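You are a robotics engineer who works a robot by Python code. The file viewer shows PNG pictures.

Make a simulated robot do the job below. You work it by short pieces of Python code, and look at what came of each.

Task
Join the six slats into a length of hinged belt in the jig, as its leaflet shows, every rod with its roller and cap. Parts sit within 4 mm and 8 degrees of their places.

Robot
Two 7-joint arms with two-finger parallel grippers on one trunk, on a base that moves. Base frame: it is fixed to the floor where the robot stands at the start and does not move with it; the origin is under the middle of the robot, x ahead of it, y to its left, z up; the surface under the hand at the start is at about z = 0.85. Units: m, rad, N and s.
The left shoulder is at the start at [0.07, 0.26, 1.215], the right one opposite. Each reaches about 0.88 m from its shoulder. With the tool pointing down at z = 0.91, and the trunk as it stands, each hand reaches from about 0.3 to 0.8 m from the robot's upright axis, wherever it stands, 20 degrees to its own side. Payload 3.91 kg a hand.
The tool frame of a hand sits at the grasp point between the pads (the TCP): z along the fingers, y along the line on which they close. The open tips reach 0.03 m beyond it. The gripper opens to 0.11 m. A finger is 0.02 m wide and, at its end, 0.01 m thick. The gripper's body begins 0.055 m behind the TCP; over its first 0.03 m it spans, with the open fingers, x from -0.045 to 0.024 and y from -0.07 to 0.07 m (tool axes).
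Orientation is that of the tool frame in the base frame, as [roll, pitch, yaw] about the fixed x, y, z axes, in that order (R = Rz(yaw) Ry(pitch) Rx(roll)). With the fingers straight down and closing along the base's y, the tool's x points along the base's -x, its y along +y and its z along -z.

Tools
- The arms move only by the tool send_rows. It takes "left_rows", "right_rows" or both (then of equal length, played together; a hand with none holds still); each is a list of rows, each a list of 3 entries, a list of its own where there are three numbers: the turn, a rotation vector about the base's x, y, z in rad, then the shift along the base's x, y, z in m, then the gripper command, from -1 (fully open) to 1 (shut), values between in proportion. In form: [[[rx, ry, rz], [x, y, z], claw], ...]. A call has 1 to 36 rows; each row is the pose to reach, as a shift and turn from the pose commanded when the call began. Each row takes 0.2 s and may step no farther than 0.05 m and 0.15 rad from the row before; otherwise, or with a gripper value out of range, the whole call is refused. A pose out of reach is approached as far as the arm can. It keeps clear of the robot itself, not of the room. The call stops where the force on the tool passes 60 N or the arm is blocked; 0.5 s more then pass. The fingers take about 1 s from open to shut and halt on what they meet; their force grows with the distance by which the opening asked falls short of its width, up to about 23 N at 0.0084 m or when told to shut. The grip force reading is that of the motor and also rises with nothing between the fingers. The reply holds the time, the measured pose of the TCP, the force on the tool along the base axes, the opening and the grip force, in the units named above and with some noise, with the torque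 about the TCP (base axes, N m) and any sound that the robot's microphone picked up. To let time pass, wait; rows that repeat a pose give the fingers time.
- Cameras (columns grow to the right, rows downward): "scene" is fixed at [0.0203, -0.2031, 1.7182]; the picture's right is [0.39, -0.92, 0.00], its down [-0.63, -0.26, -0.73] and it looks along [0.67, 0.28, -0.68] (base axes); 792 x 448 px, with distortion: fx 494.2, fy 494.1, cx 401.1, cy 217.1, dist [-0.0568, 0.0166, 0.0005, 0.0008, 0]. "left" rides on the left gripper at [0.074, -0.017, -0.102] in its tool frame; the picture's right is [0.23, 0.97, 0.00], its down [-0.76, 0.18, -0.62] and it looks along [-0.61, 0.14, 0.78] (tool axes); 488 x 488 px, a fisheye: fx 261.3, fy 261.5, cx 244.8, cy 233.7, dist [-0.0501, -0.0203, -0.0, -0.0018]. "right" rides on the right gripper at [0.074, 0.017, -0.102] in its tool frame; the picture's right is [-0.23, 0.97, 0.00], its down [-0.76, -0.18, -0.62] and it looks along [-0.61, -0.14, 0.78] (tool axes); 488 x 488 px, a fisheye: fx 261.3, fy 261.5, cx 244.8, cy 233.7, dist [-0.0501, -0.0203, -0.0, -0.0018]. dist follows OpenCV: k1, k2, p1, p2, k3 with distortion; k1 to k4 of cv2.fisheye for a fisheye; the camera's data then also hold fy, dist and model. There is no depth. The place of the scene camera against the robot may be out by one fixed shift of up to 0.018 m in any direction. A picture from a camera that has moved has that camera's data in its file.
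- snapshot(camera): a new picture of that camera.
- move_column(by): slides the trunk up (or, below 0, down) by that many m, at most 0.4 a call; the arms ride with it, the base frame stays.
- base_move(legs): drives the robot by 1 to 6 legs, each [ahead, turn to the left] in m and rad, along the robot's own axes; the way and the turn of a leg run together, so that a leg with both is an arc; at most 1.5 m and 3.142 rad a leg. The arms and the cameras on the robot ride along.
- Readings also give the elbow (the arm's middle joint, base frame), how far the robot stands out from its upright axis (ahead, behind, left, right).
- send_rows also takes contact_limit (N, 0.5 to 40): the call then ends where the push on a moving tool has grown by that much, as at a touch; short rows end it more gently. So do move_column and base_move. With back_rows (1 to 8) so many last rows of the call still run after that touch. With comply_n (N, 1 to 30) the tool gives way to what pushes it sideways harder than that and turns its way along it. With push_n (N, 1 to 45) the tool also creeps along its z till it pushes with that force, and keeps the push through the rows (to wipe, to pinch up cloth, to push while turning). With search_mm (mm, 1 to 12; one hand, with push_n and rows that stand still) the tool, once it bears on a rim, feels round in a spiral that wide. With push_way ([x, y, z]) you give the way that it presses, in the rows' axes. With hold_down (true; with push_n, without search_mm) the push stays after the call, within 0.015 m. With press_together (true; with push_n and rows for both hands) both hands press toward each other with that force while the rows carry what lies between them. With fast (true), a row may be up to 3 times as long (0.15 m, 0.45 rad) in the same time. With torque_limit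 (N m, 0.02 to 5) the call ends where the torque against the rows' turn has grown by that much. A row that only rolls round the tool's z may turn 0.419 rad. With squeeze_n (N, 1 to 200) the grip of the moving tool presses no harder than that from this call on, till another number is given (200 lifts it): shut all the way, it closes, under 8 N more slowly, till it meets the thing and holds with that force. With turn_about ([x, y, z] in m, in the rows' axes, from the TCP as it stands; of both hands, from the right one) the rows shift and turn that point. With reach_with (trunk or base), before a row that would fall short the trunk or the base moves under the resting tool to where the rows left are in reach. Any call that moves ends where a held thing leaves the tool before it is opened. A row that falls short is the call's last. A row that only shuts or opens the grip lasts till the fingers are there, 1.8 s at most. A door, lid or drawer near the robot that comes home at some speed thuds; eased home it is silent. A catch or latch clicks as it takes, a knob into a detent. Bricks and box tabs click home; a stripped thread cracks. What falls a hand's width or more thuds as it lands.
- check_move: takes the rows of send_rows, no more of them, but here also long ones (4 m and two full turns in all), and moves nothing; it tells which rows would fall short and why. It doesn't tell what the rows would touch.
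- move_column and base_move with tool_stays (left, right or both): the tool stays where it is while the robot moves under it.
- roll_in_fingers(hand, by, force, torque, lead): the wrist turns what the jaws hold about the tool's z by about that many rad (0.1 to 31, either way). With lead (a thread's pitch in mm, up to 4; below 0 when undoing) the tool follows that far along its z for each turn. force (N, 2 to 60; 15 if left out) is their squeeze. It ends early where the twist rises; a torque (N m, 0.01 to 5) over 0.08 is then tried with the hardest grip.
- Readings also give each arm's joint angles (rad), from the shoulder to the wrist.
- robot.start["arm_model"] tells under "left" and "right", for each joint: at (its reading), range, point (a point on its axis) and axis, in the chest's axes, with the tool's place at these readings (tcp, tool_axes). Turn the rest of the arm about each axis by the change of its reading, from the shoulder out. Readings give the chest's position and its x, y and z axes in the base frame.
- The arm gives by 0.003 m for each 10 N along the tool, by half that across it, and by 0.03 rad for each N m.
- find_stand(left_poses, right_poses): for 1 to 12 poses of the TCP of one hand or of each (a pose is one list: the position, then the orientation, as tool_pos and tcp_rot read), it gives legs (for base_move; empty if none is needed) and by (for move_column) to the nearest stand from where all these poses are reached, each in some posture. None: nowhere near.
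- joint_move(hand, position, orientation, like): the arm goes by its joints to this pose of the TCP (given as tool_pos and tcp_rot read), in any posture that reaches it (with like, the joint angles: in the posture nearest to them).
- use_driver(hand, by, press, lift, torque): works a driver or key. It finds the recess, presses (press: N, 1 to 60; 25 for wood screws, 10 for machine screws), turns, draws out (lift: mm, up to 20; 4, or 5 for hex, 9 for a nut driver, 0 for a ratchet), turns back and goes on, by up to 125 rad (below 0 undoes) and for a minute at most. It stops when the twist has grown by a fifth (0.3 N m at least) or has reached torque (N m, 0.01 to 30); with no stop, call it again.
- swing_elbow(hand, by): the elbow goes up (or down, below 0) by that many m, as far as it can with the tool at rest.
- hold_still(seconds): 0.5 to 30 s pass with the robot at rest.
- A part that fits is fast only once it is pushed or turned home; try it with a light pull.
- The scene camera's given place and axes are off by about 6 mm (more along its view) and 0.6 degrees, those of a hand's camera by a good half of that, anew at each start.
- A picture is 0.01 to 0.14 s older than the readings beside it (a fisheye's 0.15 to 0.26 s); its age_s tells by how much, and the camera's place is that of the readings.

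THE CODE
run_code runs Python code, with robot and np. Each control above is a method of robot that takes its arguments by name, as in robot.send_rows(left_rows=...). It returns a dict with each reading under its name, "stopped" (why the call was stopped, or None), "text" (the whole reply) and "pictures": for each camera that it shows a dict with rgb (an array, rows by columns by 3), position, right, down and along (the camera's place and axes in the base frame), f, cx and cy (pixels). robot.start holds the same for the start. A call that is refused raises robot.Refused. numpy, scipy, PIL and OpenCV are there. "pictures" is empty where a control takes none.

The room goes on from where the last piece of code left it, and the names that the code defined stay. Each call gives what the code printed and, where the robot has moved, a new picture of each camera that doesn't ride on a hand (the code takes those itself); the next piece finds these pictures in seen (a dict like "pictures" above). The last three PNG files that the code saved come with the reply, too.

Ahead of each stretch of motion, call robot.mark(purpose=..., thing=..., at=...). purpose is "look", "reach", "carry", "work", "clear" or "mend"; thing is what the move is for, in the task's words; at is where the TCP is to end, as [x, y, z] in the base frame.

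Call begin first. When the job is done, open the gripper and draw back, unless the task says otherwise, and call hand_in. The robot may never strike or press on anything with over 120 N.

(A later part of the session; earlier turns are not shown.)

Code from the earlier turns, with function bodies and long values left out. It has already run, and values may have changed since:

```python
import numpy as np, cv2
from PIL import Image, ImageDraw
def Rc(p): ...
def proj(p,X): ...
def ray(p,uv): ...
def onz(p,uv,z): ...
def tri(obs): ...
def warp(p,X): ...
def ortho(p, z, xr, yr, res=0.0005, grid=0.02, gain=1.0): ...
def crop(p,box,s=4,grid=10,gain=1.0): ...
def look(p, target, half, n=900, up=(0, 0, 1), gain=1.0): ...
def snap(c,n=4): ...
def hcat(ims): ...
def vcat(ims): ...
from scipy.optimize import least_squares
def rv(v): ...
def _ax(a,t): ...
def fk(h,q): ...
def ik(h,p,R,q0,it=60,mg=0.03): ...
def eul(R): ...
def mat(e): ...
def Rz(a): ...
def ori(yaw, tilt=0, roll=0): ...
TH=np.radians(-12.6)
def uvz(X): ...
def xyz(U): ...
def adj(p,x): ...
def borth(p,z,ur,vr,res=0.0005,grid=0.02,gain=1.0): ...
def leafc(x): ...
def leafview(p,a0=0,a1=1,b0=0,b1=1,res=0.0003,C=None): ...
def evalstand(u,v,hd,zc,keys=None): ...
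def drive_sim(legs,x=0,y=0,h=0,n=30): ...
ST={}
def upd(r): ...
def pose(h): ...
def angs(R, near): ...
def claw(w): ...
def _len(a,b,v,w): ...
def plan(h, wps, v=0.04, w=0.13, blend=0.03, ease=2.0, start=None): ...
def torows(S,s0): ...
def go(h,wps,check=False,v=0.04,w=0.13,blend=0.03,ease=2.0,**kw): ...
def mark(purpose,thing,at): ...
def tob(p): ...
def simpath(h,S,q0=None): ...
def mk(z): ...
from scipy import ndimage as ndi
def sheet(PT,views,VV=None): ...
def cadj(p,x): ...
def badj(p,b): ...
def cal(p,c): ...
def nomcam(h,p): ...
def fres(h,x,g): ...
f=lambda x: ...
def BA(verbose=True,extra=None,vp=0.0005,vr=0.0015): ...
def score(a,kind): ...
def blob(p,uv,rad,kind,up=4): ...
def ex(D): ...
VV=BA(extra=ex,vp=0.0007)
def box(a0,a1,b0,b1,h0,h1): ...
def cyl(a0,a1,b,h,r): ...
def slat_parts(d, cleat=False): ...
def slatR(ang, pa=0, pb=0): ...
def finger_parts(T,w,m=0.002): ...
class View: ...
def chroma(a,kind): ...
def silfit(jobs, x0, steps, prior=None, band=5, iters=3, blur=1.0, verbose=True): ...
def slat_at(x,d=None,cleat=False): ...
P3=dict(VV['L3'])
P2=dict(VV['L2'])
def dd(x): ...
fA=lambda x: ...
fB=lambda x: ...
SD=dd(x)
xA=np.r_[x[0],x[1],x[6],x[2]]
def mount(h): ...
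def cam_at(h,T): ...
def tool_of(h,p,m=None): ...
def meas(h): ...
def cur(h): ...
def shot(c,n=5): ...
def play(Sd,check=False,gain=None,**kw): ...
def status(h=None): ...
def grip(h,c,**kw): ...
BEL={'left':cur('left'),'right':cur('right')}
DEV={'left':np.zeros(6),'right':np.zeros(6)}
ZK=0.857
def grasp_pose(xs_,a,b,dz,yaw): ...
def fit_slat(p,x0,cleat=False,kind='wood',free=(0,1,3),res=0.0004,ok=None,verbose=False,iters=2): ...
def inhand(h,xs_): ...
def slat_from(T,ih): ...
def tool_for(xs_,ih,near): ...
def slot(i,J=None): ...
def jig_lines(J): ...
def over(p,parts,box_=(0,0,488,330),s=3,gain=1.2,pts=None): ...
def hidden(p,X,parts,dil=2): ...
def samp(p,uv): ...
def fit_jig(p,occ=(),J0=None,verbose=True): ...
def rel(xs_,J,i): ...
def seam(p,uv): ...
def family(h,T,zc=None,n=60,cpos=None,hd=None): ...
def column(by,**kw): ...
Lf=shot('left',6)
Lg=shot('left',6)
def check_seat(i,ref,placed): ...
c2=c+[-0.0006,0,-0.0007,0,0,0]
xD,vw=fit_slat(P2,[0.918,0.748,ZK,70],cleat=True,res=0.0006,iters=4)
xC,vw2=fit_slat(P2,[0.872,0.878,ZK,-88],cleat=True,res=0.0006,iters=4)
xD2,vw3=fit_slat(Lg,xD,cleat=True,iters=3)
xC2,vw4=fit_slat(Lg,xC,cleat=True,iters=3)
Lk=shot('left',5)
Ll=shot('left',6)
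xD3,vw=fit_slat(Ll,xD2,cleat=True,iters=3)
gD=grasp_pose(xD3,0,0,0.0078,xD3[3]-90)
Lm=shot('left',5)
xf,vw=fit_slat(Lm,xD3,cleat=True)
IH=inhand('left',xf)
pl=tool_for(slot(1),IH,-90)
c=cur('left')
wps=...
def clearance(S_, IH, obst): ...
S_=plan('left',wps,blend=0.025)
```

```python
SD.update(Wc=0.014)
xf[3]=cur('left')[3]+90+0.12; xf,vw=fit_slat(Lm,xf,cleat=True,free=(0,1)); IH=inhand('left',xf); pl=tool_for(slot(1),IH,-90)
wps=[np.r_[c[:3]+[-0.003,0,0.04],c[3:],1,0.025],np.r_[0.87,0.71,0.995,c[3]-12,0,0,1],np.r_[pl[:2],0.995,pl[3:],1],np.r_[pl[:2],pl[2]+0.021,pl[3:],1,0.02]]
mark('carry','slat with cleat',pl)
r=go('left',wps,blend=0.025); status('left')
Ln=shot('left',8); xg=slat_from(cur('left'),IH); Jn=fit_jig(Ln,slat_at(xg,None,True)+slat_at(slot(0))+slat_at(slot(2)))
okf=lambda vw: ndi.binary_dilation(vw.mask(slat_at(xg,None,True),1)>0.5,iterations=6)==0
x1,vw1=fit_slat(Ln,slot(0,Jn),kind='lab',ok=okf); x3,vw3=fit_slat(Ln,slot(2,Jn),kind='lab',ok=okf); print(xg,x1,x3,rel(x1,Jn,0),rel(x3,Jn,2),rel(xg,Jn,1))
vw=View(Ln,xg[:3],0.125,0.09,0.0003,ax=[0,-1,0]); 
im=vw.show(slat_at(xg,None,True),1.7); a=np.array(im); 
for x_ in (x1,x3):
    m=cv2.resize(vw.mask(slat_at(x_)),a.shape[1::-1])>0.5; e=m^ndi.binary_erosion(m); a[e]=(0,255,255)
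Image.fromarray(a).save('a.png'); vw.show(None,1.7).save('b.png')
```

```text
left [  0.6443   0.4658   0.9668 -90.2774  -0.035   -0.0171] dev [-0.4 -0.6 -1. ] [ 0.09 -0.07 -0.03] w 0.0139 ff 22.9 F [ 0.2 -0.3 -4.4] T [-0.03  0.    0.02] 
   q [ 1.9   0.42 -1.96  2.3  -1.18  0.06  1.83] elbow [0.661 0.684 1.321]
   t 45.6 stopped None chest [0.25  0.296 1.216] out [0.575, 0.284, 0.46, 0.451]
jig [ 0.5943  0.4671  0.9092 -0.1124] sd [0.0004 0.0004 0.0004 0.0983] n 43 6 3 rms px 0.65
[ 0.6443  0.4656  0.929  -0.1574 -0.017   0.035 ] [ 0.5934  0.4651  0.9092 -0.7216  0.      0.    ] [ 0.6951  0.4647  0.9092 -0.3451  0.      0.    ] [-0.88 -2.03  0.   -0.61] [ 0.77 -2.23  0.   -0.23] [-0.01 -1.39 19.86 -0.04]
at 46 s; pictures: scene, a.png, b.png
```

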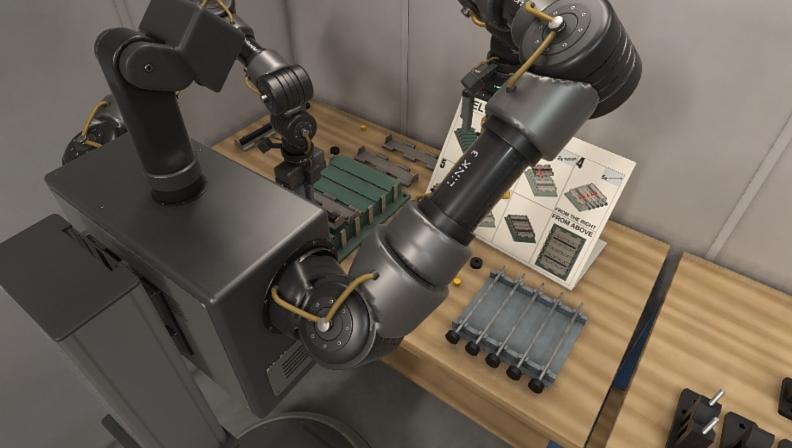

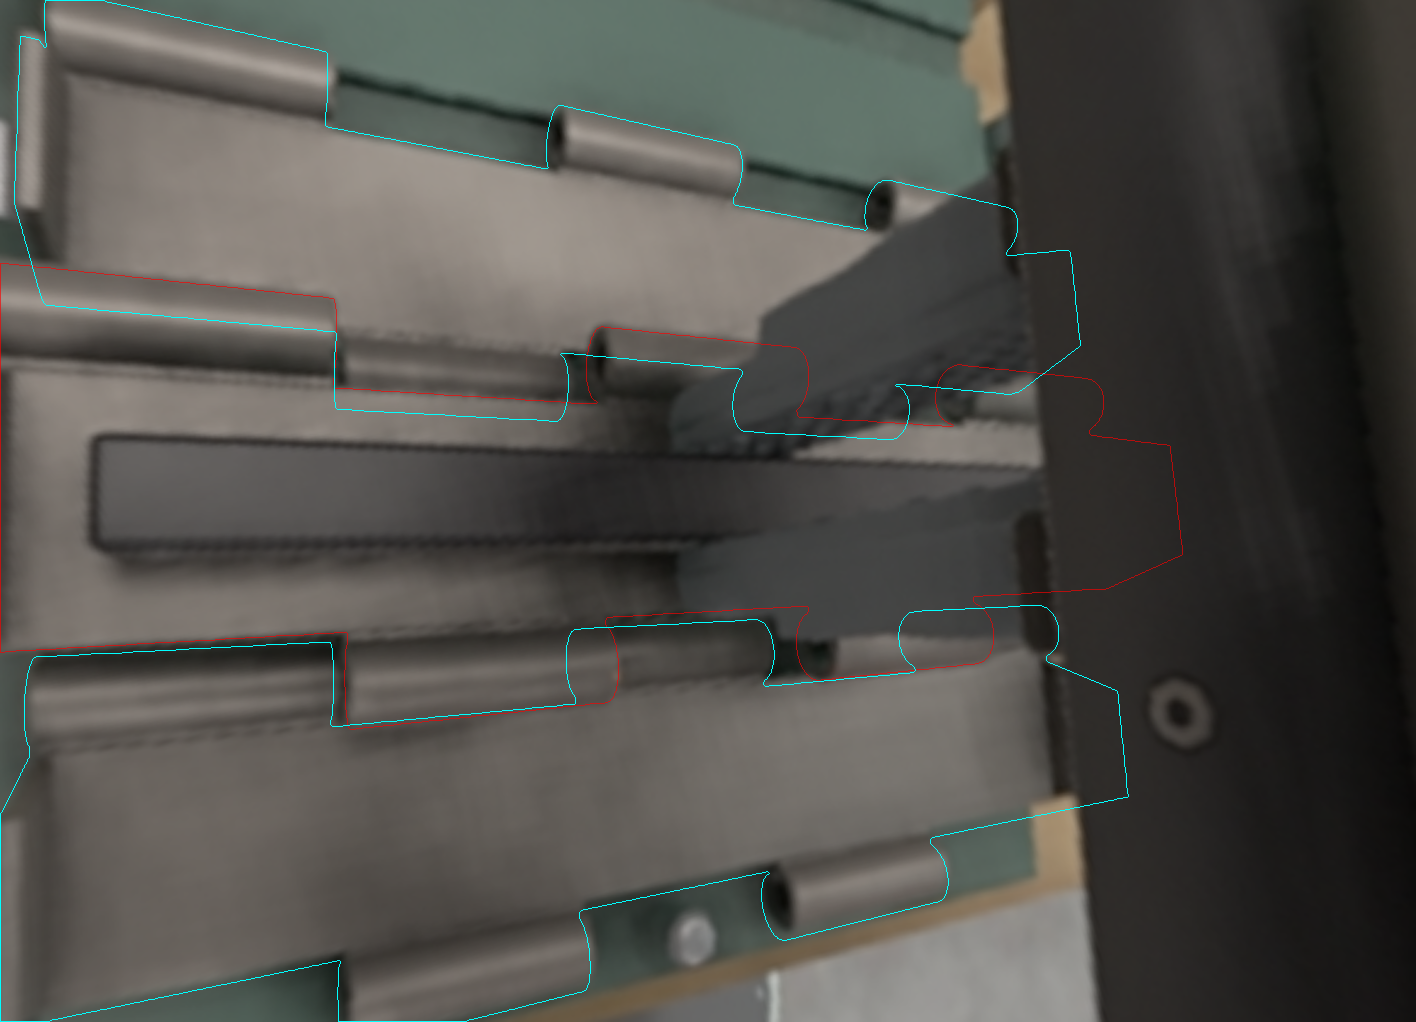

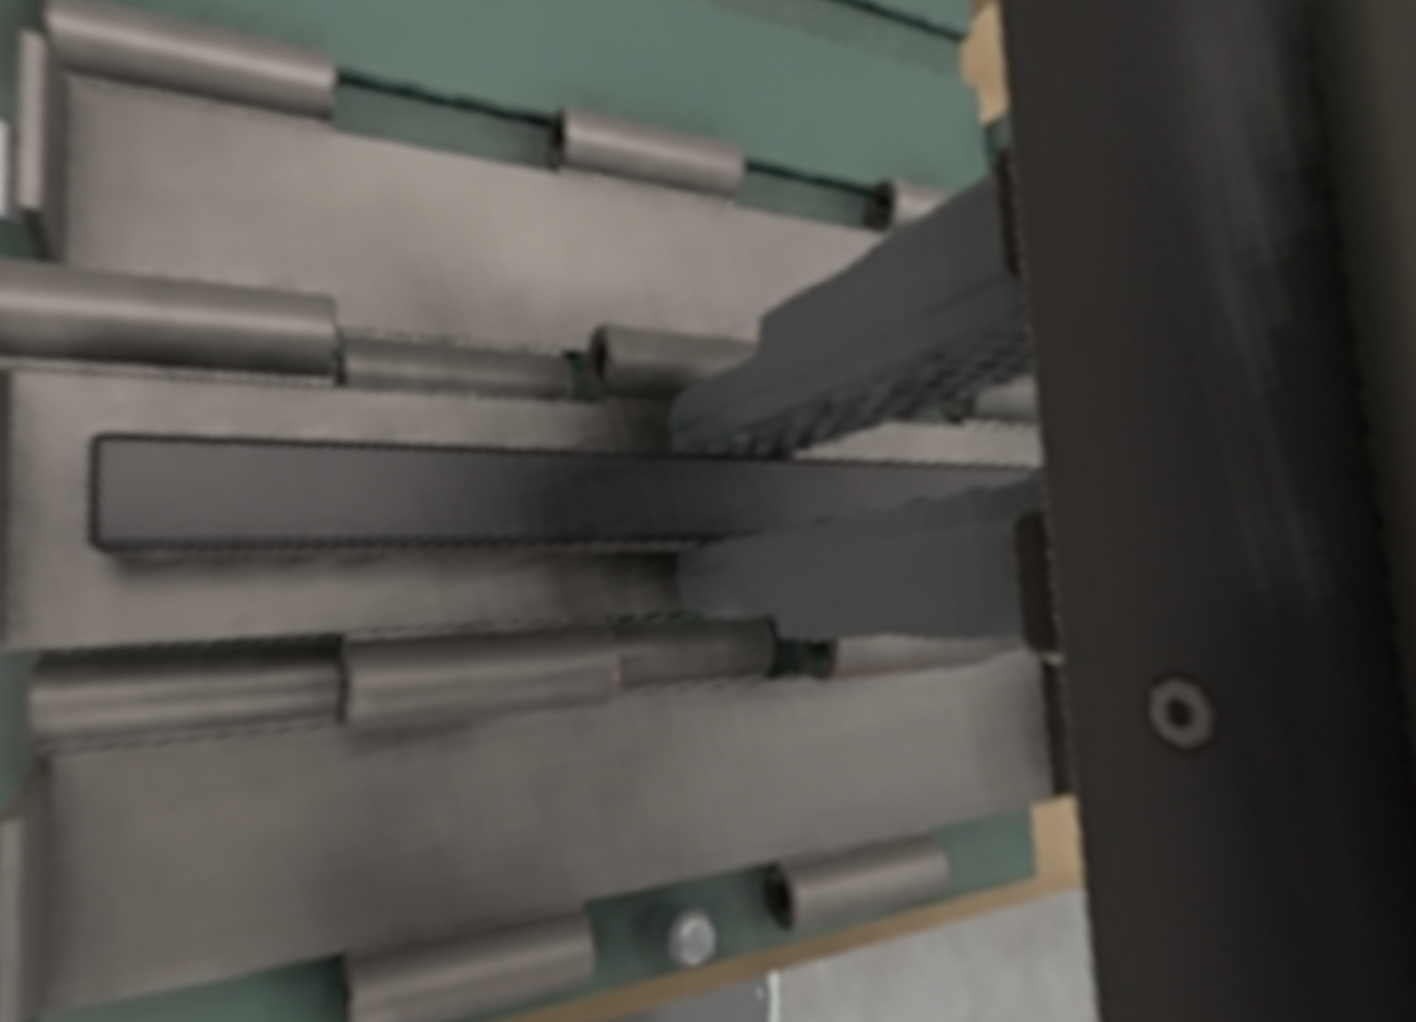

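```python
def knuckle_ends(p,x_,occ=(),show=False):
    # looks along each knuckle's top for its two ends; returns offsets along a (mm) against the model
    R=slatR(*x_[3:]); L=SD['L']/2; out=[]; strips=[]
    for c_,b in [(-L+SD['lk']/2,0.025),(0,0.025),(L-SD['lk']/2,0.025),(-0.04,-0.025),(0.04,-0.025)]:
        for s in (-1,1):
            e=c_+s*SD['lk']/2; cl=R.T@(p['position']-x_[:3]); d=np.array([0,cl[1]-b,cl[2]]); d/=np.linalg.norm(d); t=np.array([0,d[2],-d[1]])
            g=np.arange(-0.005,0.005001,0.0001); pts=[]
            for th in np.radians(np.arange(-80,81,4)): pts.append(np.array([e,b,0])+SD['rk']*(np.cos(th)*d+np.sin(th)*t)+g[:,None]*[1,0,0])
            pts=np.array(pts)@R.T+x_[:3]
            if hidden(p,pts[10:31:10,30:71:10],occ,1).any(): continue
            a=samp(p,proj(p,pts.reshape(-1,3))).reshape(pts.shape); pr=a[11:30].mean(0); gr=np.linalg.norm(np.gradient(ndi.gaussian_filter1d(pr,2,axis=0),axis=0),axis=1)
            gi=-s*np.gradient(ndi.gaussian_filter1d(pr[:,0],2)); k=20+np.argmax(gi[20:81]); w=np.clip(gi-0.6*gi[k],0,None)*(abs(np.arange(101)-k)<12)
            o=(w*g).sum()/max(w.sum(),1e-9)*1000; out.append((round(e,3),b,s,round(float(o),2),round(float(gi[k]),1)))
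            a=(255*(a.clip(0,255)/255)**(1/1.4)).astype(np.uint8); a[:4,50]=(255,0,0); a[-4:,int(np.clip(50+o*10,0,100))]=(0,255,255); strips.append(Image.fromarray(a).resize((202,123)))
    return out,hcat(strips)
ims=[]
for nm,p,x_,occ in [('held@table',Lm,xf,()),('held',Ln,xg,()),('s1',Ln,np.r_[0.5943,0.4651,0.9085,-0.15],slat_at(xg)),('s3',Ln,np.r_[0.6945,0.4647,0.9085,-0.15],slat_at(xg))]:
    o,im=knuckle_ends(p,x_,occ); print(nm,x_[:3],[(float(a),b,s,o_,g_) for a,b,s,o_,g_ in o]); ims.append(im)
vcat(ims).save('a.png')
```

```text
held@table [0.9157 0.7426 0.857 ] [(-0.1, 0.025, -1, 3.37, -0.0), (-0.061, 0.025, 1, -0.34, 2.6), (-0.019, 0.025, -1, -0.89, 2.1), (-0.059, -0.025, -1, -0.38, 2.7), (-0.021, -0.025, 1, -0.8, 0.3)]
held [0.6443 0.4656 0.929 ] [(-0.1, 0.025, -1, -0.58, 1.5), (-0.061, 0.025, 1, -0.41, 1.6), (-0.019, 0.025, -1, -0.95, 2.1), (-0.059, -0.025, -1, -0.59, 3.2), (-0.021, -0.025, 1, 0.25, 1.4)]
s1 [0.5943 0.4651 0.9085] [(-0.1, 0.025, -1, 0.79, 2.1), (-0.059, -0.025, -1, 0.59, 3.6), (-0.021, -0.025, 1, 0.71, 2.5), (0.021, -0.025, -1, 0.05, 2.8), (0.059, -0.025, 1, 0.6, 1.1)]
s3 [0.6945 0.4647 0.9085] [(-0.1, 0.025, -1, -2.9, 2.6), (-0.061, 0.025, 1, 1.05, 2.1), (-0.019, 0.025, -1, 0.28, 3.9), (0.019, 0.025, 1, 0.6, 1.6)]
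at 46 s; pictures: a.png
```

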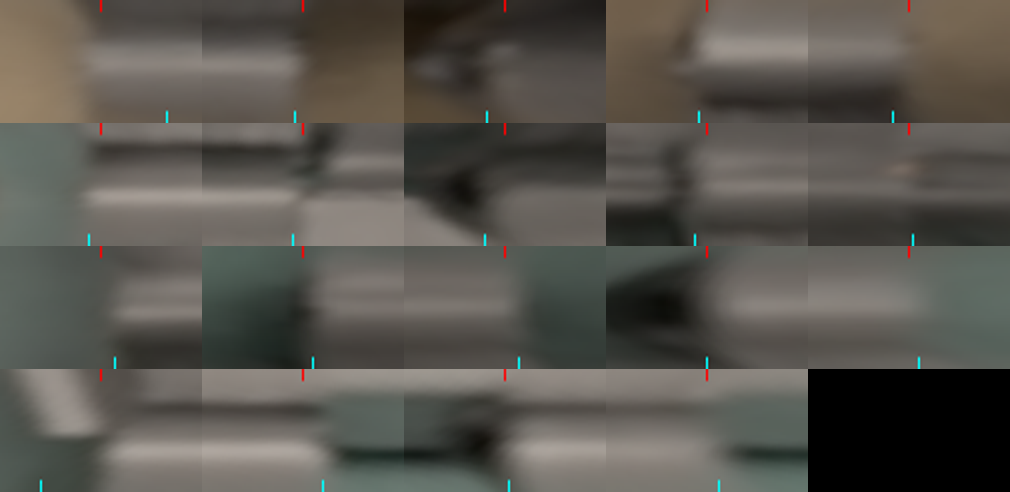

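```python
def plate_edges(p,x_,occ=(),verbose=True):
    # the plate's top edges in the gaps between the knuckles: offsets along b (mm)
    R=slatR(*x_[3:]); out=[]; g=np.arange(-0.003,0.003001,0.0001)
    for c_,s in [(-0.04,1),(0.04,1),(-0.08,-1),(0,-1),(0.08,-1)]:
        for da in (-0.011,0,0.011):
            pts=np.array([[[c_+da+k,s*SD['Wp']/2+gg,SD['hp']] for gg in g] for k in np.linspace(-0.004,0.004,9)])@R.T+x_[:3]
            if hidden(p,pts[::4,10:51:20],list(occ)+slat_at(x_)[1:11:2]*0,1).any(): continue
            pr=samp(p,proj(p,pts.reshape(-1,3))).reshape(pts.shape).mean(0); gi=-s*np.gradient(ndi.gaussian_filter1d(pr[:,0],2)); k=6+np.argmax(gi[6:-6])
            if gi[k]<0.8: continue
            w=np.clip(gi-0.6*gi[k],0,None)*(abs(np.arange(len(g))-k)<10); out.append((c_+da,s,(w*g).sum()/w.sum()*1000,gi[k]))
    out=np.array(out)
    if len(out)>2:
        A_=np.stack([np.ones(len(out)),out[:,0]],1); s_=least_squares(lambda y:A_@y-out[:,2],[0,0],loss='soft_l1',f_scale=0.2).x
        if verbose: print('  db %.2f mm, dang %.2f deg'%(s_[0],np.degrees(s_[1]/1000)),[(round(float(a),3),int(b),round(float(c),2)) for a,b,c,d in out])
        return s_[0]/1000,np.degrees(s_[1]/1000)
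    print(out); return 0,0
for nm,p,x_,occ in [('A on table',P3,xA,()),('held@table',Lm,xf,()),('held',Ln,xg,()),('s1',Ln,np.r_[0.5943,0.4645,0.9085,-0.15],slat_at(xg)),('s3',Ln,np.r_[0.6943,0.4640,0.9085,-0.15],slat_at(xg))]:
    print(nm); plate_edges(p,x_,occ)
```

```text
A on table
  db -0.06 mm, dang -0.17 deg [(-0.051, 1, -0.27), (-0.04, 1, -0.34), (-0.029, 1, -0.2), (0.029, 1, -0.26), (0.04, 1, -0.39), (0.051, 1, -0.29), (-0.091, -1, 0.25), (-0.08, -1, 0.32), (-0.069, -1, 0.33), (-0.011, -1, 0.24), (0.011, -1, 0.46), (0.069, -1, 0.42)]
held@table
  db 0.05 mm, dang 0.16 deg [(-0.051, 1, -0.09), (-0.029, 1, -0.02), (-0.08, -1, -0.13), (-0.069, -1, -0.2)]
held
  db -0.20 mm, dang -0.14 deg [(-0.051, 1, -0.24), (-0.04, 1, -0.13), (-0.029, 1, -0.05), (-0.091, -1, 0.0), (-0.08, -1, 0.01), (-0.069, -1, 0.07)]
s1
  db 0.45 mm, dang -0.11 deg [(-0.091, -1, 0.69), (-0.08, -1, 0.48), (-0.069, -1, 0.64), (-0.011, -1, 0.44), (0.0, -1, 0.41), (0.011, -1, 0.48), (0.069, -1, 0.3), (0.08, -1, 0.31)]
s3
  db 0.59 mm, dang -0.04 deg [(-0.051, 1, 0.62), (-0.04, 1, 0.61), (-0.029, 1, 0.61), (0.029, 1, 0.57)]
at 46 s; pictures: none, as the robot has not moved
```

```python
SD.update(Wp=0.035)
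IH=inhand('left',np.r_[0.6442,0.4661,xg[2:]]); tg=np.array([0.6448,0.46425,0.9080,-0.2])
pl=tool_for(tg,IH,-90); print(pl)
r=go('left',[np.r_[pl+[0,0,0.015,0,0,0],1,0.006],np.r_[pl,1,0.005]],blend=0.002,ease=1.0,contact_limit=7); status('left')
Lo=shot('left',6); xg=slat_from(cur('left'),IH); print(xg)
View(Lo,xg[:3],0.125,0.09,0.0003,ax=[0,-1,0]).show(None,1.7).save('a.png')
```

```text
[  0.6449   0.464    0.9458 -90.32     0.      -0.    ]
left [  0.6449   0.464    0.9458 -90.32     0.      -0.    ] dev [ 1.2  1.4 -0.5] [0.13 0.06 0.11] w 0.0139 ff 23.0 F [ 0.3  2.2 -1.1] T [-0.   -0.04  0.02] 
   q [ 1.85  0.41 -1.98  2.28 -1.18  0.    1.81] elbow [0.668 0.682 1.301]
   t 47.3 stopped None chest [0.25  0.298 1.216] out [0.575, 0.284, 0.458, 0.45]
[ 0.6448  0.4642  0.908  -0.2     0.      0.    ]
at 47 s; pictures: scene, a.png
```

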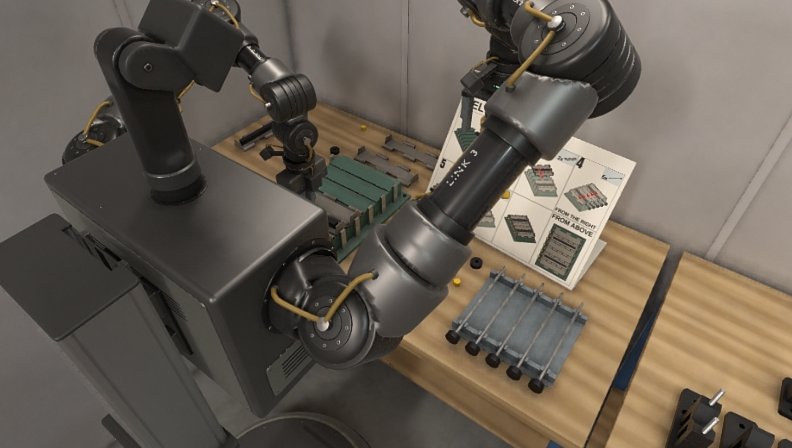

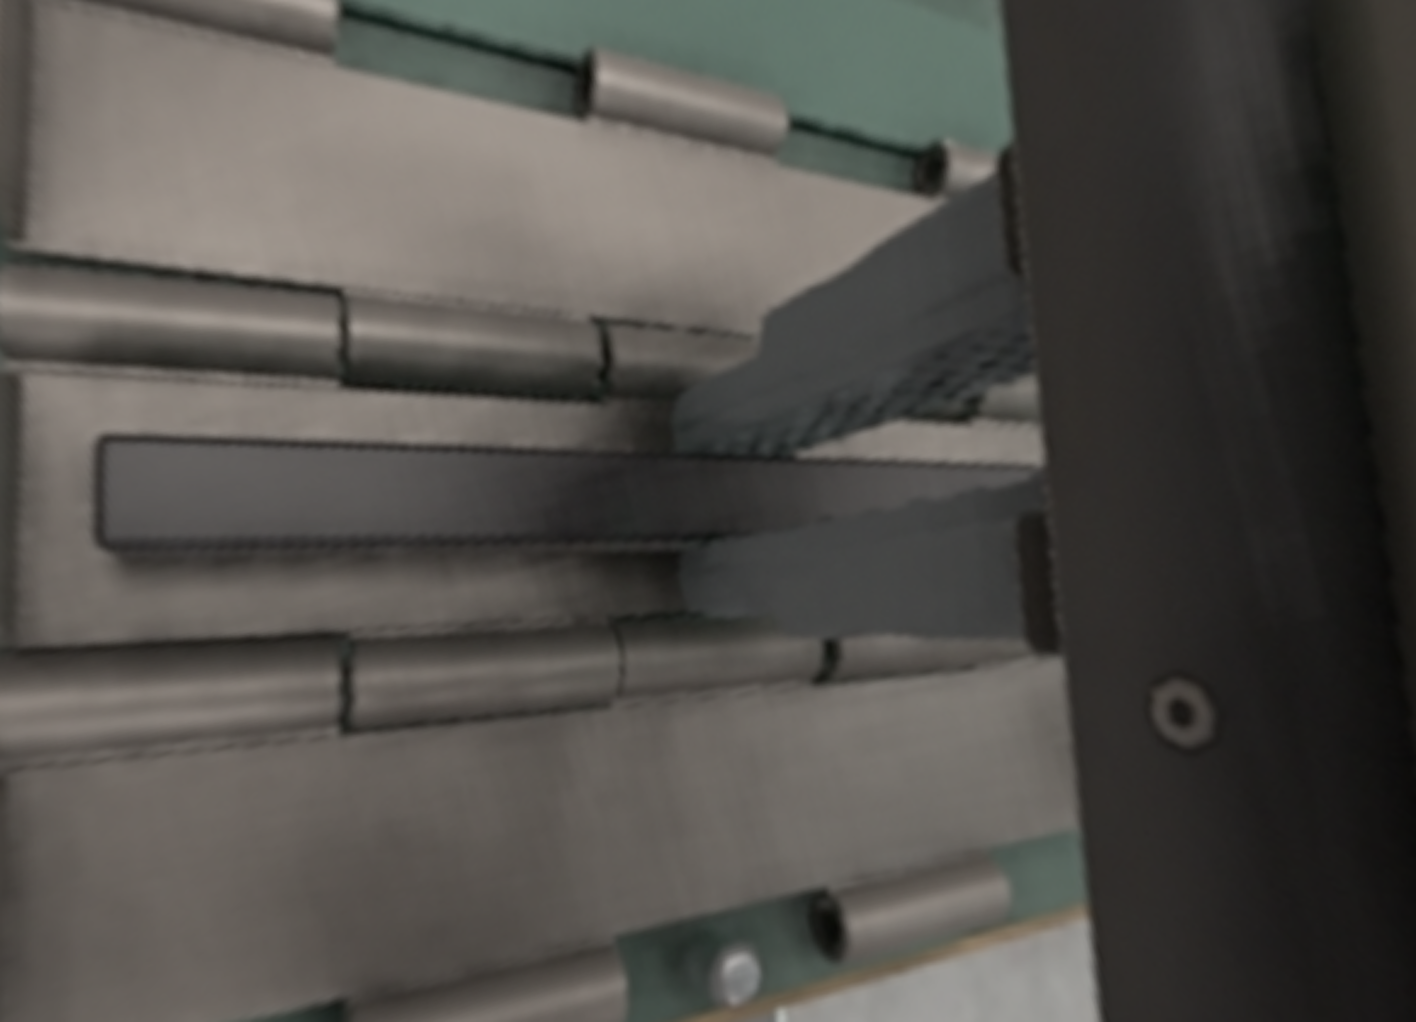

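```python
c=cur('left'); mark('clear','slat with cleat',c+[0,0,0.05,0,0,0])
r=grip('left',claw(0.026))
for p in (P2,Lk):
    xE,vw=fit_slat(p,[0.957,0.462,ZK,176],res=0.0006,iters=4); xF,vw2=fit_slat(p,[1.055,0.432,ZK,177],res=0.0006,iters=4); print(xE,xF)
vcat([vw.show(slat_at(xE),2.5),vw2.show(slat_at(xF),2.5)]).save('a.png')
Sx=shot('scene',4); crop(Sx,(0,100,420,448),s=3,grid=20,gain=1.5).save('b.png')
def onv(p,uv,v): r_=ray(p,uv); return p['position']+r_*(v-p['position'][1])/r_[1]
for uv in [(325,210),(203,299),(262,418),(330,240)]: print(uv,onv(Sx,uv,0.112),onv(Sx,uv,0.13))
# back wall and leaflet
print('wall corner',tri([(Lk,(382,231)),(VV['S0'],(300,92))]), 'back edge',onz(Lk,(200,251),0.851),onz(Lk,(50,255),0.851))
print('leaf TL',tri([(VV['S0'],(463,92.3)),(VV['L2'],(36,329))]),'BL',tri([(VV['S0'],(420.5,206)),(VV['L2'],(86,173.5)),(VV['R2'],(361,135.5))]),'foot',onz(Lk,(38,237),0.851),onz(Lf,(434,259),0.851))
```

```text
[  0.9546   0.4664   0.857  175.2283   0.       0.    ] [  1.0526   0.4371   0.857  176.8044   0.       0.    ]
[  0.9553   0.4669   0.857  175.0271   0.       0.    ] [  1.0526   0.4377   0.857  176.9979   0.       0.    ]
(325, 210) [0.3682 0.112  1.3115] [0.3851 0.13   1.2896]
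(203, 299) [0.1983 0.112  1.3233] [0.2054 0.13   1.3021]
(262, 418) [0.2059 0.112  1.0599] [0.2135 0.13   1.0235]
(330, 240) [0.3699 0.112  1.2606] [0.3869 0.13   1.2357]
wall corner (array([1.1055, 0.9568, 0.8595]), [3.9361777996222687, 1.9786159473978715]) back edge [1.123  0.6524 0.851 ] [1.1187 0.2919 0.851 ]
leaf TL (array([1.0142, 0.2841, 1.1193]), [0.34356578154515194, 0.45049761584461]) BL (array([0.8719, 0.2994, 0.8565]), [0.3448625793935897, 0.11106226721747711, 0.47633139592495427]) foot [1.0664 0.284  0.851 ] [1.065  0.2814 0.851 ]
at 48 s; pictures: scene, a.png, b.png
```

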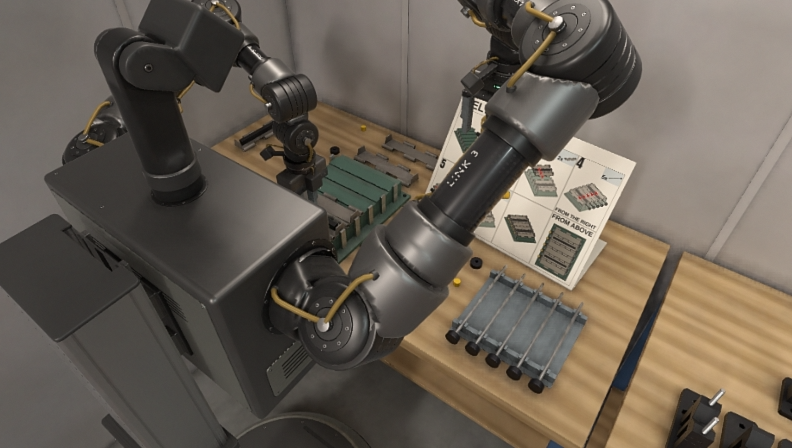

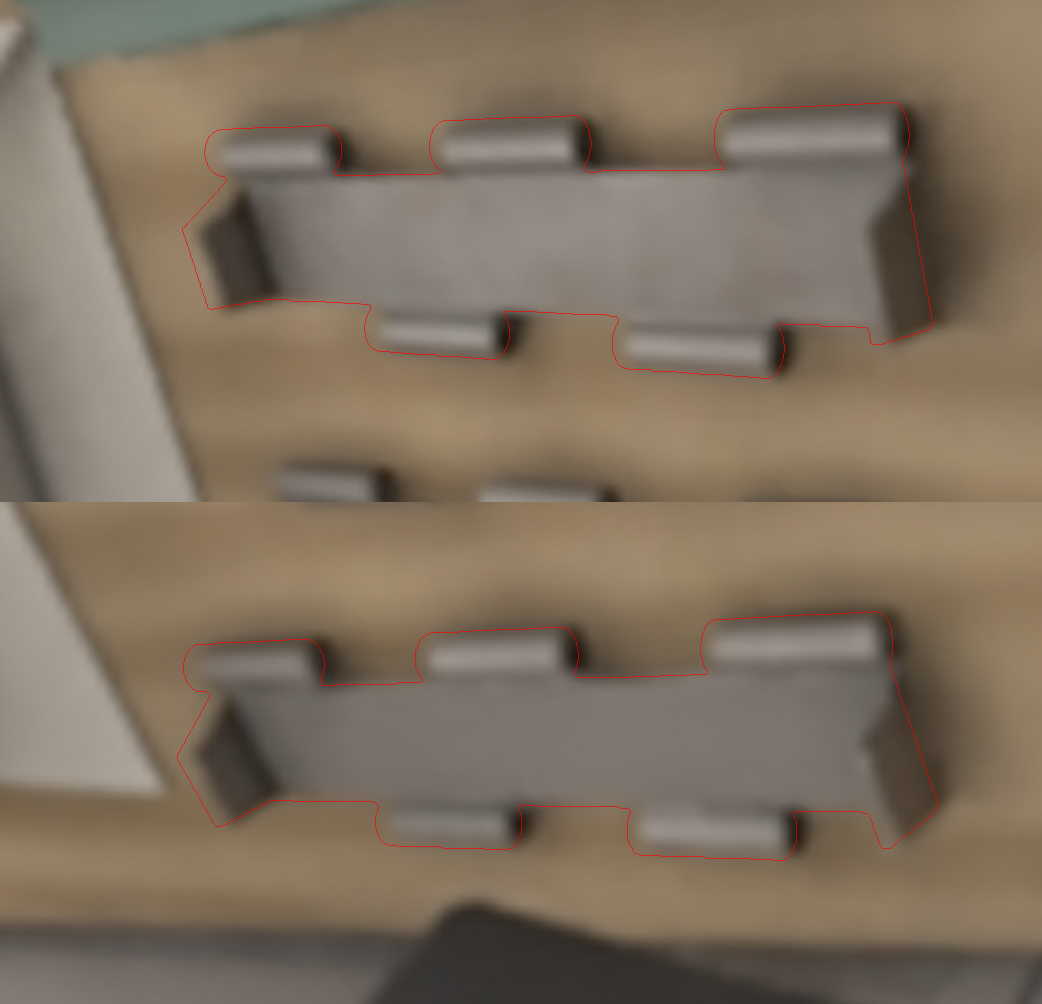

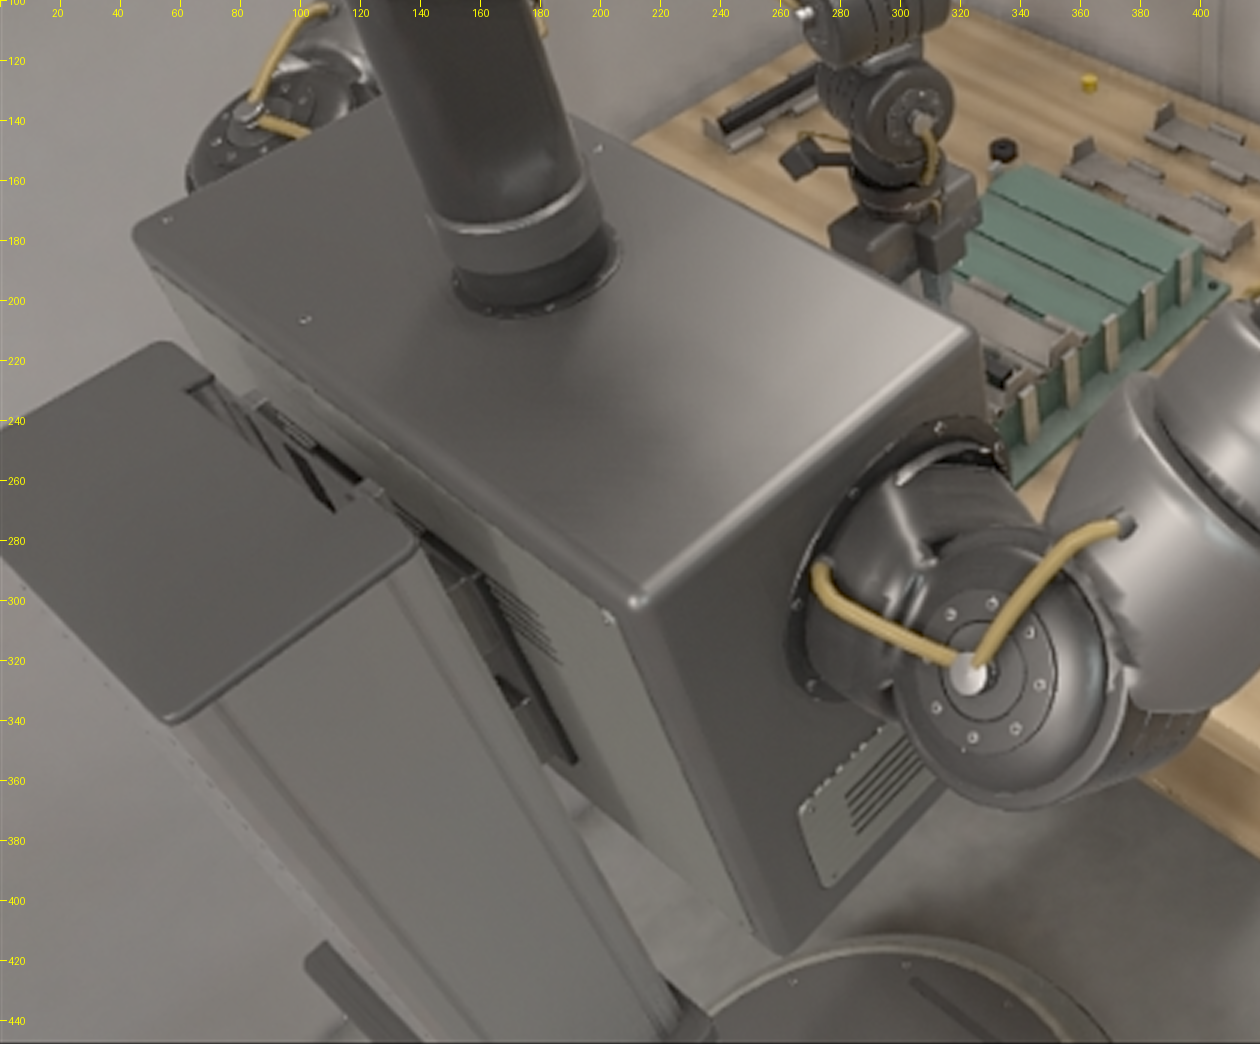

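```python
hcat([crop(VV['S0'],(385,0,425,150),s=6,grid=10,gain=1.3),crop(Lk,(115,240,165,285),s=10,grid=10,gain=1.3),crop(VV['R2'],(400,195,488,320),s=7,grid=10,gain=1.3)]).save('a.png')
hcat([crop(Lk,(350,190,440,330),s=6,grid=10,gain=1.3),crop(VV['S0'],(270,0,330,120),s=7,grid=10,gain=1.3)]).save('b.png')
```

```text
at 48 s; pictures: a.png, b.png
```

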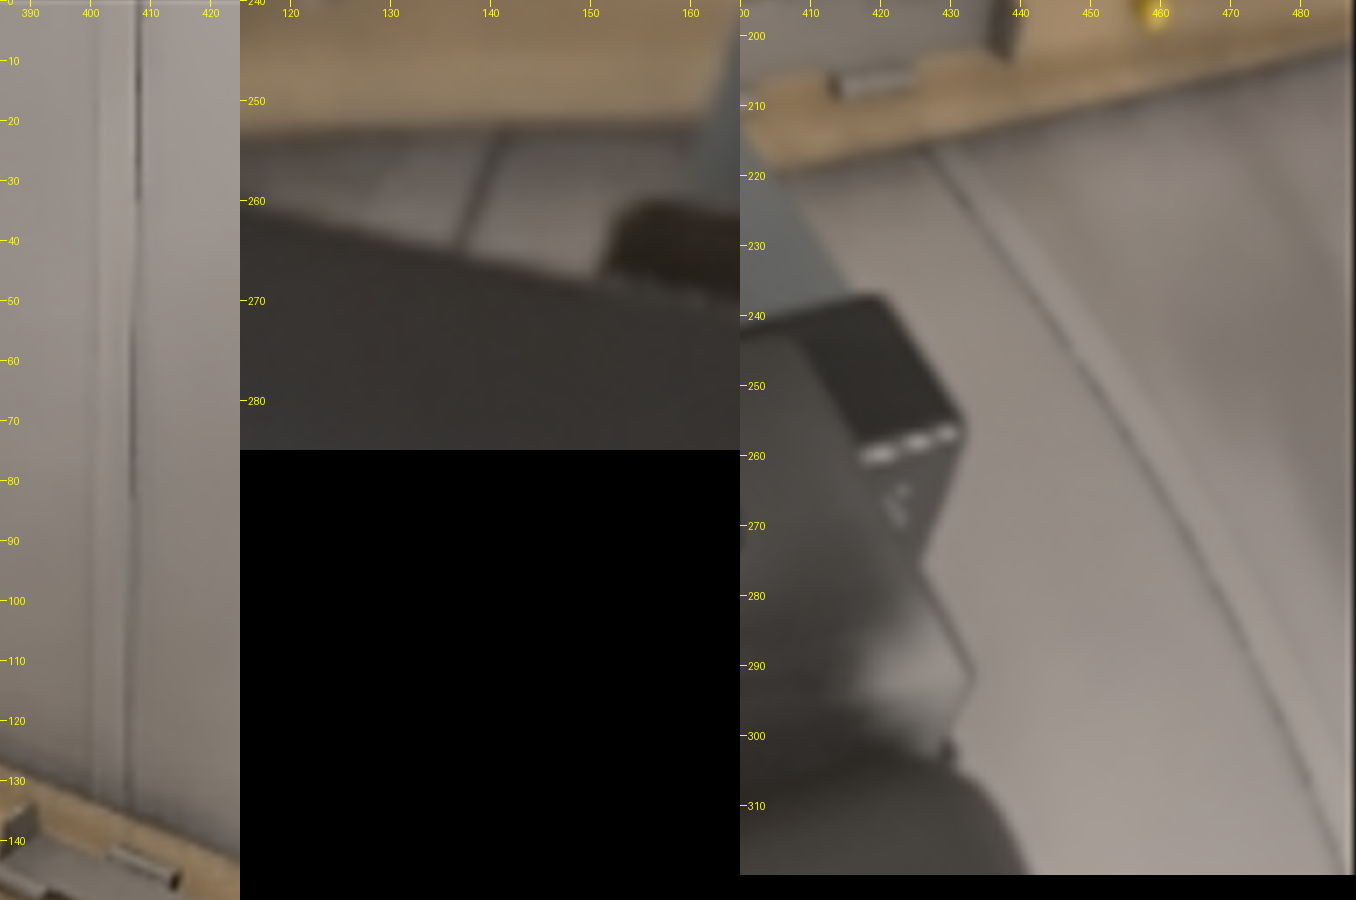

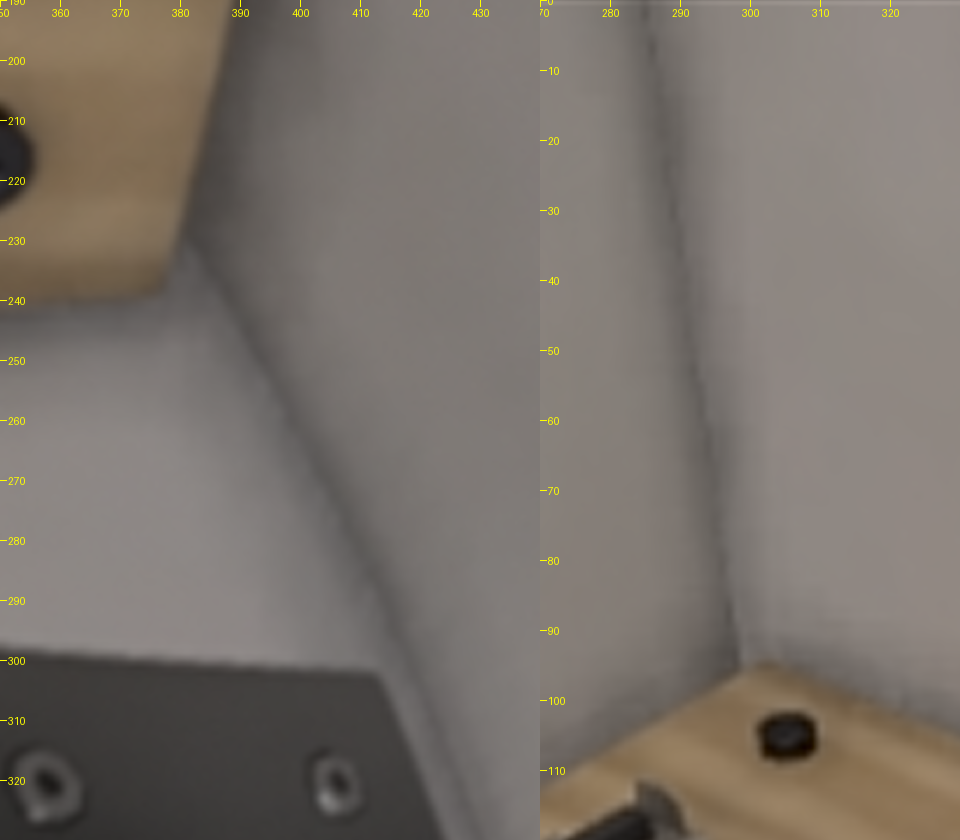

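```python
def inter(Ls):
    A_=sum(np.eye(2)-np.outer(d,d) for c_,d in Ls); b_=sum((np.eye(2)-np.outer(d,d))@c_ for c_,d in Ls); return np.linalg.solve(A_,b_)
print('seam right edge',inter([seam(VV['S0'],(408,20)),seam(VV['S0'],(406.3,110)),seam(VV['R2'],(454.5,256)),seam(VV['R2'],(476.5,296)),seam(Lk,(134,255))]))
for p,uv in [(VV['S0'],(408,20)),(VV['S0'],(401,20)),(VV['R2'],(454.5,256)),(Lk,(139.3,258))]:
    c_,d=seam(p,uv); print([np.round(c_+d*(u-c_[0])/d[0],4) for u in (1.12,1.13,1.14,1.15)])
print('corner',inter([seam(VV['S0'],(289.5,33)),seam(VV['S0'],(296.5,82)),seam(Lk,(398,258)),seam(Lk,(413,287))]))
```

```text
seam right edge [1.1283 0.5247]
[array([1.12  , 0.5177]), array([1.13  , 0.5246]), array([1.14  , 0.5315]), array([1.15  , 0.5384])]
[array([1.12  , 0.5398]), array([1.13  , 0.5469]), array([1.14 , 0.554]), array([1.15  , 0.5611])]
[array([1.12  , 0.5176]), array([1.13  , 0.5273]), array([1.14  , 0.5371]), array([1.15  , 0.5469])]
[array([1.12  , 0.5452]), array([1.13  , 0.5379]), array([1.14  , 0.5305]), array([1.15  , 0.5231])]
corner [1.133  0.9887]
at 48 s; pictures: none, as the robot has not moved
```

```python
def base(legs,**kw):
    r=upd(robot.base_move(legs=[[float(a),float(b)] for a,b in legs],**kw))
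    for h in BEL:
        if kw.get('tool_stays') not in (h,'both'): BEL[h][3]+=np.degrees(sum(l[1] for l in legs))
        BEL[h]=meas(h); DEV[h]=np.zeros(6)
    if r['stopped']: print('STOPPED',r['stopped'])
    x_,y_,h_=ST['robot x, y, heading']; print('base',uvz([x_,y_,0])[:2],np.degrees(h_-TH)); return r
xE=np.array([0.955,0.4666,ZK,175.1]); xF=np.array([1.0526,0.4374,ZK,176.9]); xC=np.array([0.8735,0.876,ZK,-92.1])
gE=grasp_pose(xE,-0.034,-0.0068,-0.0017,xE[3]-270); print(gE)
c=cur('left'); wps=[np.r_[c[:2],c[2]+0.035,c[3:],claw(0.03),0.03],np.r_[gE[0]-0.02,gE[1],0.985,gE[3:],claw(0.066)]]
print(go('left',wps,check=True)['text'])
for T in [gE,np.r_[1.046,0.437,0.885,-273,0,0],np.r_[0.738,0.5,0.94,-270,0,0],np.r_[xC[:2],0.895,-182,0,0],np.r_[xC[:2],0.99,-182,0,0]]:
    o=sorted(family('left',T,None,25,hd=-24),key=lambda t:t[1][1]); print(np.round(T,2),len(o),[(np.round(t[1],3),np.round(t[0],2)) for t in o[:1]+o[-1:]])
```

```text
[  0.9589   0.4321   0.8853 -94.9      0.       0.    ]
every row is in reach
[  0.96   0.43   0.89 -94.9    0.     0.  ] 20 [(array([0.79 , 0.549, 1.284]), array([ 1.86,  0.57, -2.55,  1.35, -0.8 ,  0.4 ,  1.15])), (array([0.788, 0.589, 1.185]), array([ 1.48,  0.72, -1.63,  1.17, -1.43, -0.02,  0.78]))]
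[   1.05    0.44    0.88 -273.      0.      0.  ] 23 [(array([0.773, 0.426, 1.106]), array([ 1.19,  0.18,  0.07,  0.38,  1.16, -1.57,  0.58])), (array([0.789, 0.508, 1.132]), array([ 1.24,  0.42, -0.01,  0.25, -1.19, -1.41,  2.73]))]
[   0.74    0.5     0.94 -270.      0.      0.  ] 13 [(array([0.726, 0.598, 1.419]), array([-0.77,  2.55,  0.03,  2.34, -0.44, -0.05, -1.54])), (array([0.723, 0.732, 1.235]), array([ 1.71,  1.14, -1.8 ,  2.35, -1.46, -0.03, -1.51]))]
[   0.87    0.88    0.9  -182.      0.      0.  ] 20 [(array([0.736, 0.702, 1.288]), array([-1.14,  2.25, -0.83,  1.17,  0.58,  0.62, -0.32])), (array([0.652, 0.805, 1.209]), array([ 1.61,  1.41, -1.91,  0.89, -1.33,  0.19, -1.68]))]
[   0.87    0.88    0.99 -182.      0.      0.  ] 8 [(array([0.734, 0.678, 1.339]), array([-1.  ,  2.36, -1.14,  1.18,  0.88,  0.67, -0.16])), (array([0.646, 0.8  , 1.292]), array([-0.59,  1.86,  0.16,  1.03, -1.31,  0.43, -1.56]))]
at 48 s; pictures: scene
```

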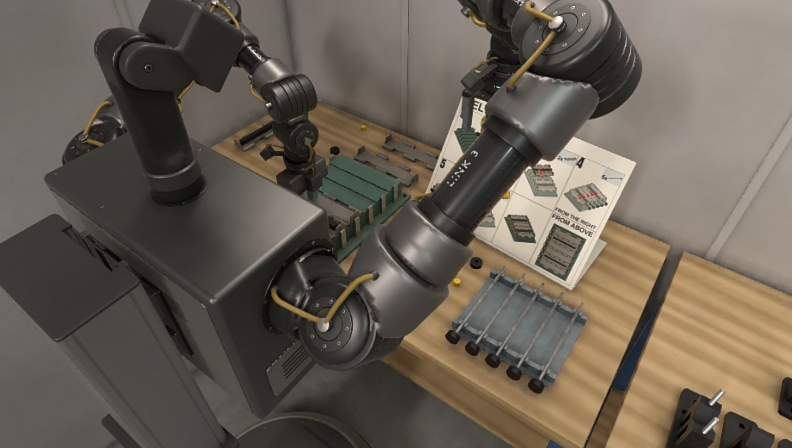

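```python
mark('reach','slat',gE)
r=go('left',wps,blend=0.02); status('left')
Lp=shot('left',5)
r=base([[0,np.radians(-24)]],tool_stays='left'); status()
Lq=shot('left',6); Rq=shot('right',6)
occ3=sum([slat_at(slot(k),None,k==1) for k in range(3)],[])
Jq=fit_jig(Lq,occ3); fit_jig(Lp,occ3)
xE2,vw=fit_slat(Lq,xE,iters=3); print(xE2); print(knuckle_ends(Lq,xE2)[0]); plate_edges(Lq,xE2)
xF2,vw2=fit_slat(Lq,xF,iters=3); print(xF2)
over(Lq,jig_lines(Jq)).save('a.png'); vcat([vw.show(slat_at(xE2),2),vw2.show(slat_at(xF2),2)]).save('b.png')
```

```text
left [  0.9393   0.4326   0.9849 -94.8865   0.0321  -0.1244] dev [ 0.9  0.9 -0.2] [ 0.03  0.06 -0.25] w 0.0663 ff 0.0 F [ 0.6 -0.4 -0.5] T [-0.    0.01  0.01] 
   q [ 1.77 -0.13 -2.43  0.61 -1.16  0.83  0.73] elbow [0.691 0.489 1.267]
   t 51.5 stopped None chest [0.249 0.297 1.216] out [0.749, 0.284, 0.324, 0.45]
base [0.2473 0.3005] -24.06929888837269
left [  0.9388   0.4338   0.9845 -94.9324  -0.02     0.0887] dev [0. 0. 0.] [0. 0. 0.] w 0.0663 ff 0.0 F [-0.1  0.1  0.5] T [ 0.01  0.01 -0.01] 
   q [ 1.94  0.72 -2.17  1.46 -1.25  0.31  1.03] elbow [0.772 0.6   1.306]
right [  0.6411  -0.1103   1.2251 -23.9832  -0.1507   0.0524] dev [0. 0. 0.] [0. 0. 0.] w 0.11 ff 0.0 F [ 0.3  0.7 -0.1] T [0.01 0.   0.03] 
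   q [ 2.38  0.37 -2.04  1.57 -1.47  0.75  2.63] elbow [ 0.404 -0.174  1.469]
   t 56.0 stopped None chest [0.25  0.297 1.214] out [0.636, 0.284, 0.572, 0.449]
jig [ 0.5945  0.4651  0.9066 -0.3496] sd [0.0002 0.0005 0.0004 0.0997] n 45 7 0 rms px 0.16
jig [ 0.5948  0.4661  0.9061 -0.3351] sd [0.0002 0.0004 0.0004 0.0979] n 45 7 2 rms px 0.23
[  0.9542   0.4661   0.857  175.3684   0.       0.    ]
[(-0.1, 0.025, -1, 0.0, -0.1), (-0.061, 0.025, 1, 1.25, 2.8), (-0.019, 0.025, -1, 0.31, 0.4), (0.019, 0.025, 1, 0.32, 2.5), (0.061, 0.025, -1, -0.24, 2.5), (0.1, 0.025, 1, -0.22, 1.0), (-0.059, -0.025, -1, 0.57, 0.6), (-0.021, -0.025, 1, 0.46, 2.7), (0.021, -0.025, -1, 0.54, 1.4), (0.059, -0.025, 1, 0.03, 1.9)]
  db 0.12 mm, dang 0.13 deg [(-0.051, 1, -0.03), (-0.04, 1, 0.07), (-0.029, 1, -0.04), (0.029, 1, 0.13), (0.04, 1, 0.07), (0.051, 1, 0.11), (-0.011, -1, 0.16), (0.0, -1, 0.21), (0.011, -1, 0.28), (0.069, -1, 0.24), (0.08, -1, 0.3), (0.091, -1, 0.47)]
[  1.0509   0.4378   0.857  177.3511   0.       0.    ]
at 56 s; pictures: scene, a.png, b.png
```

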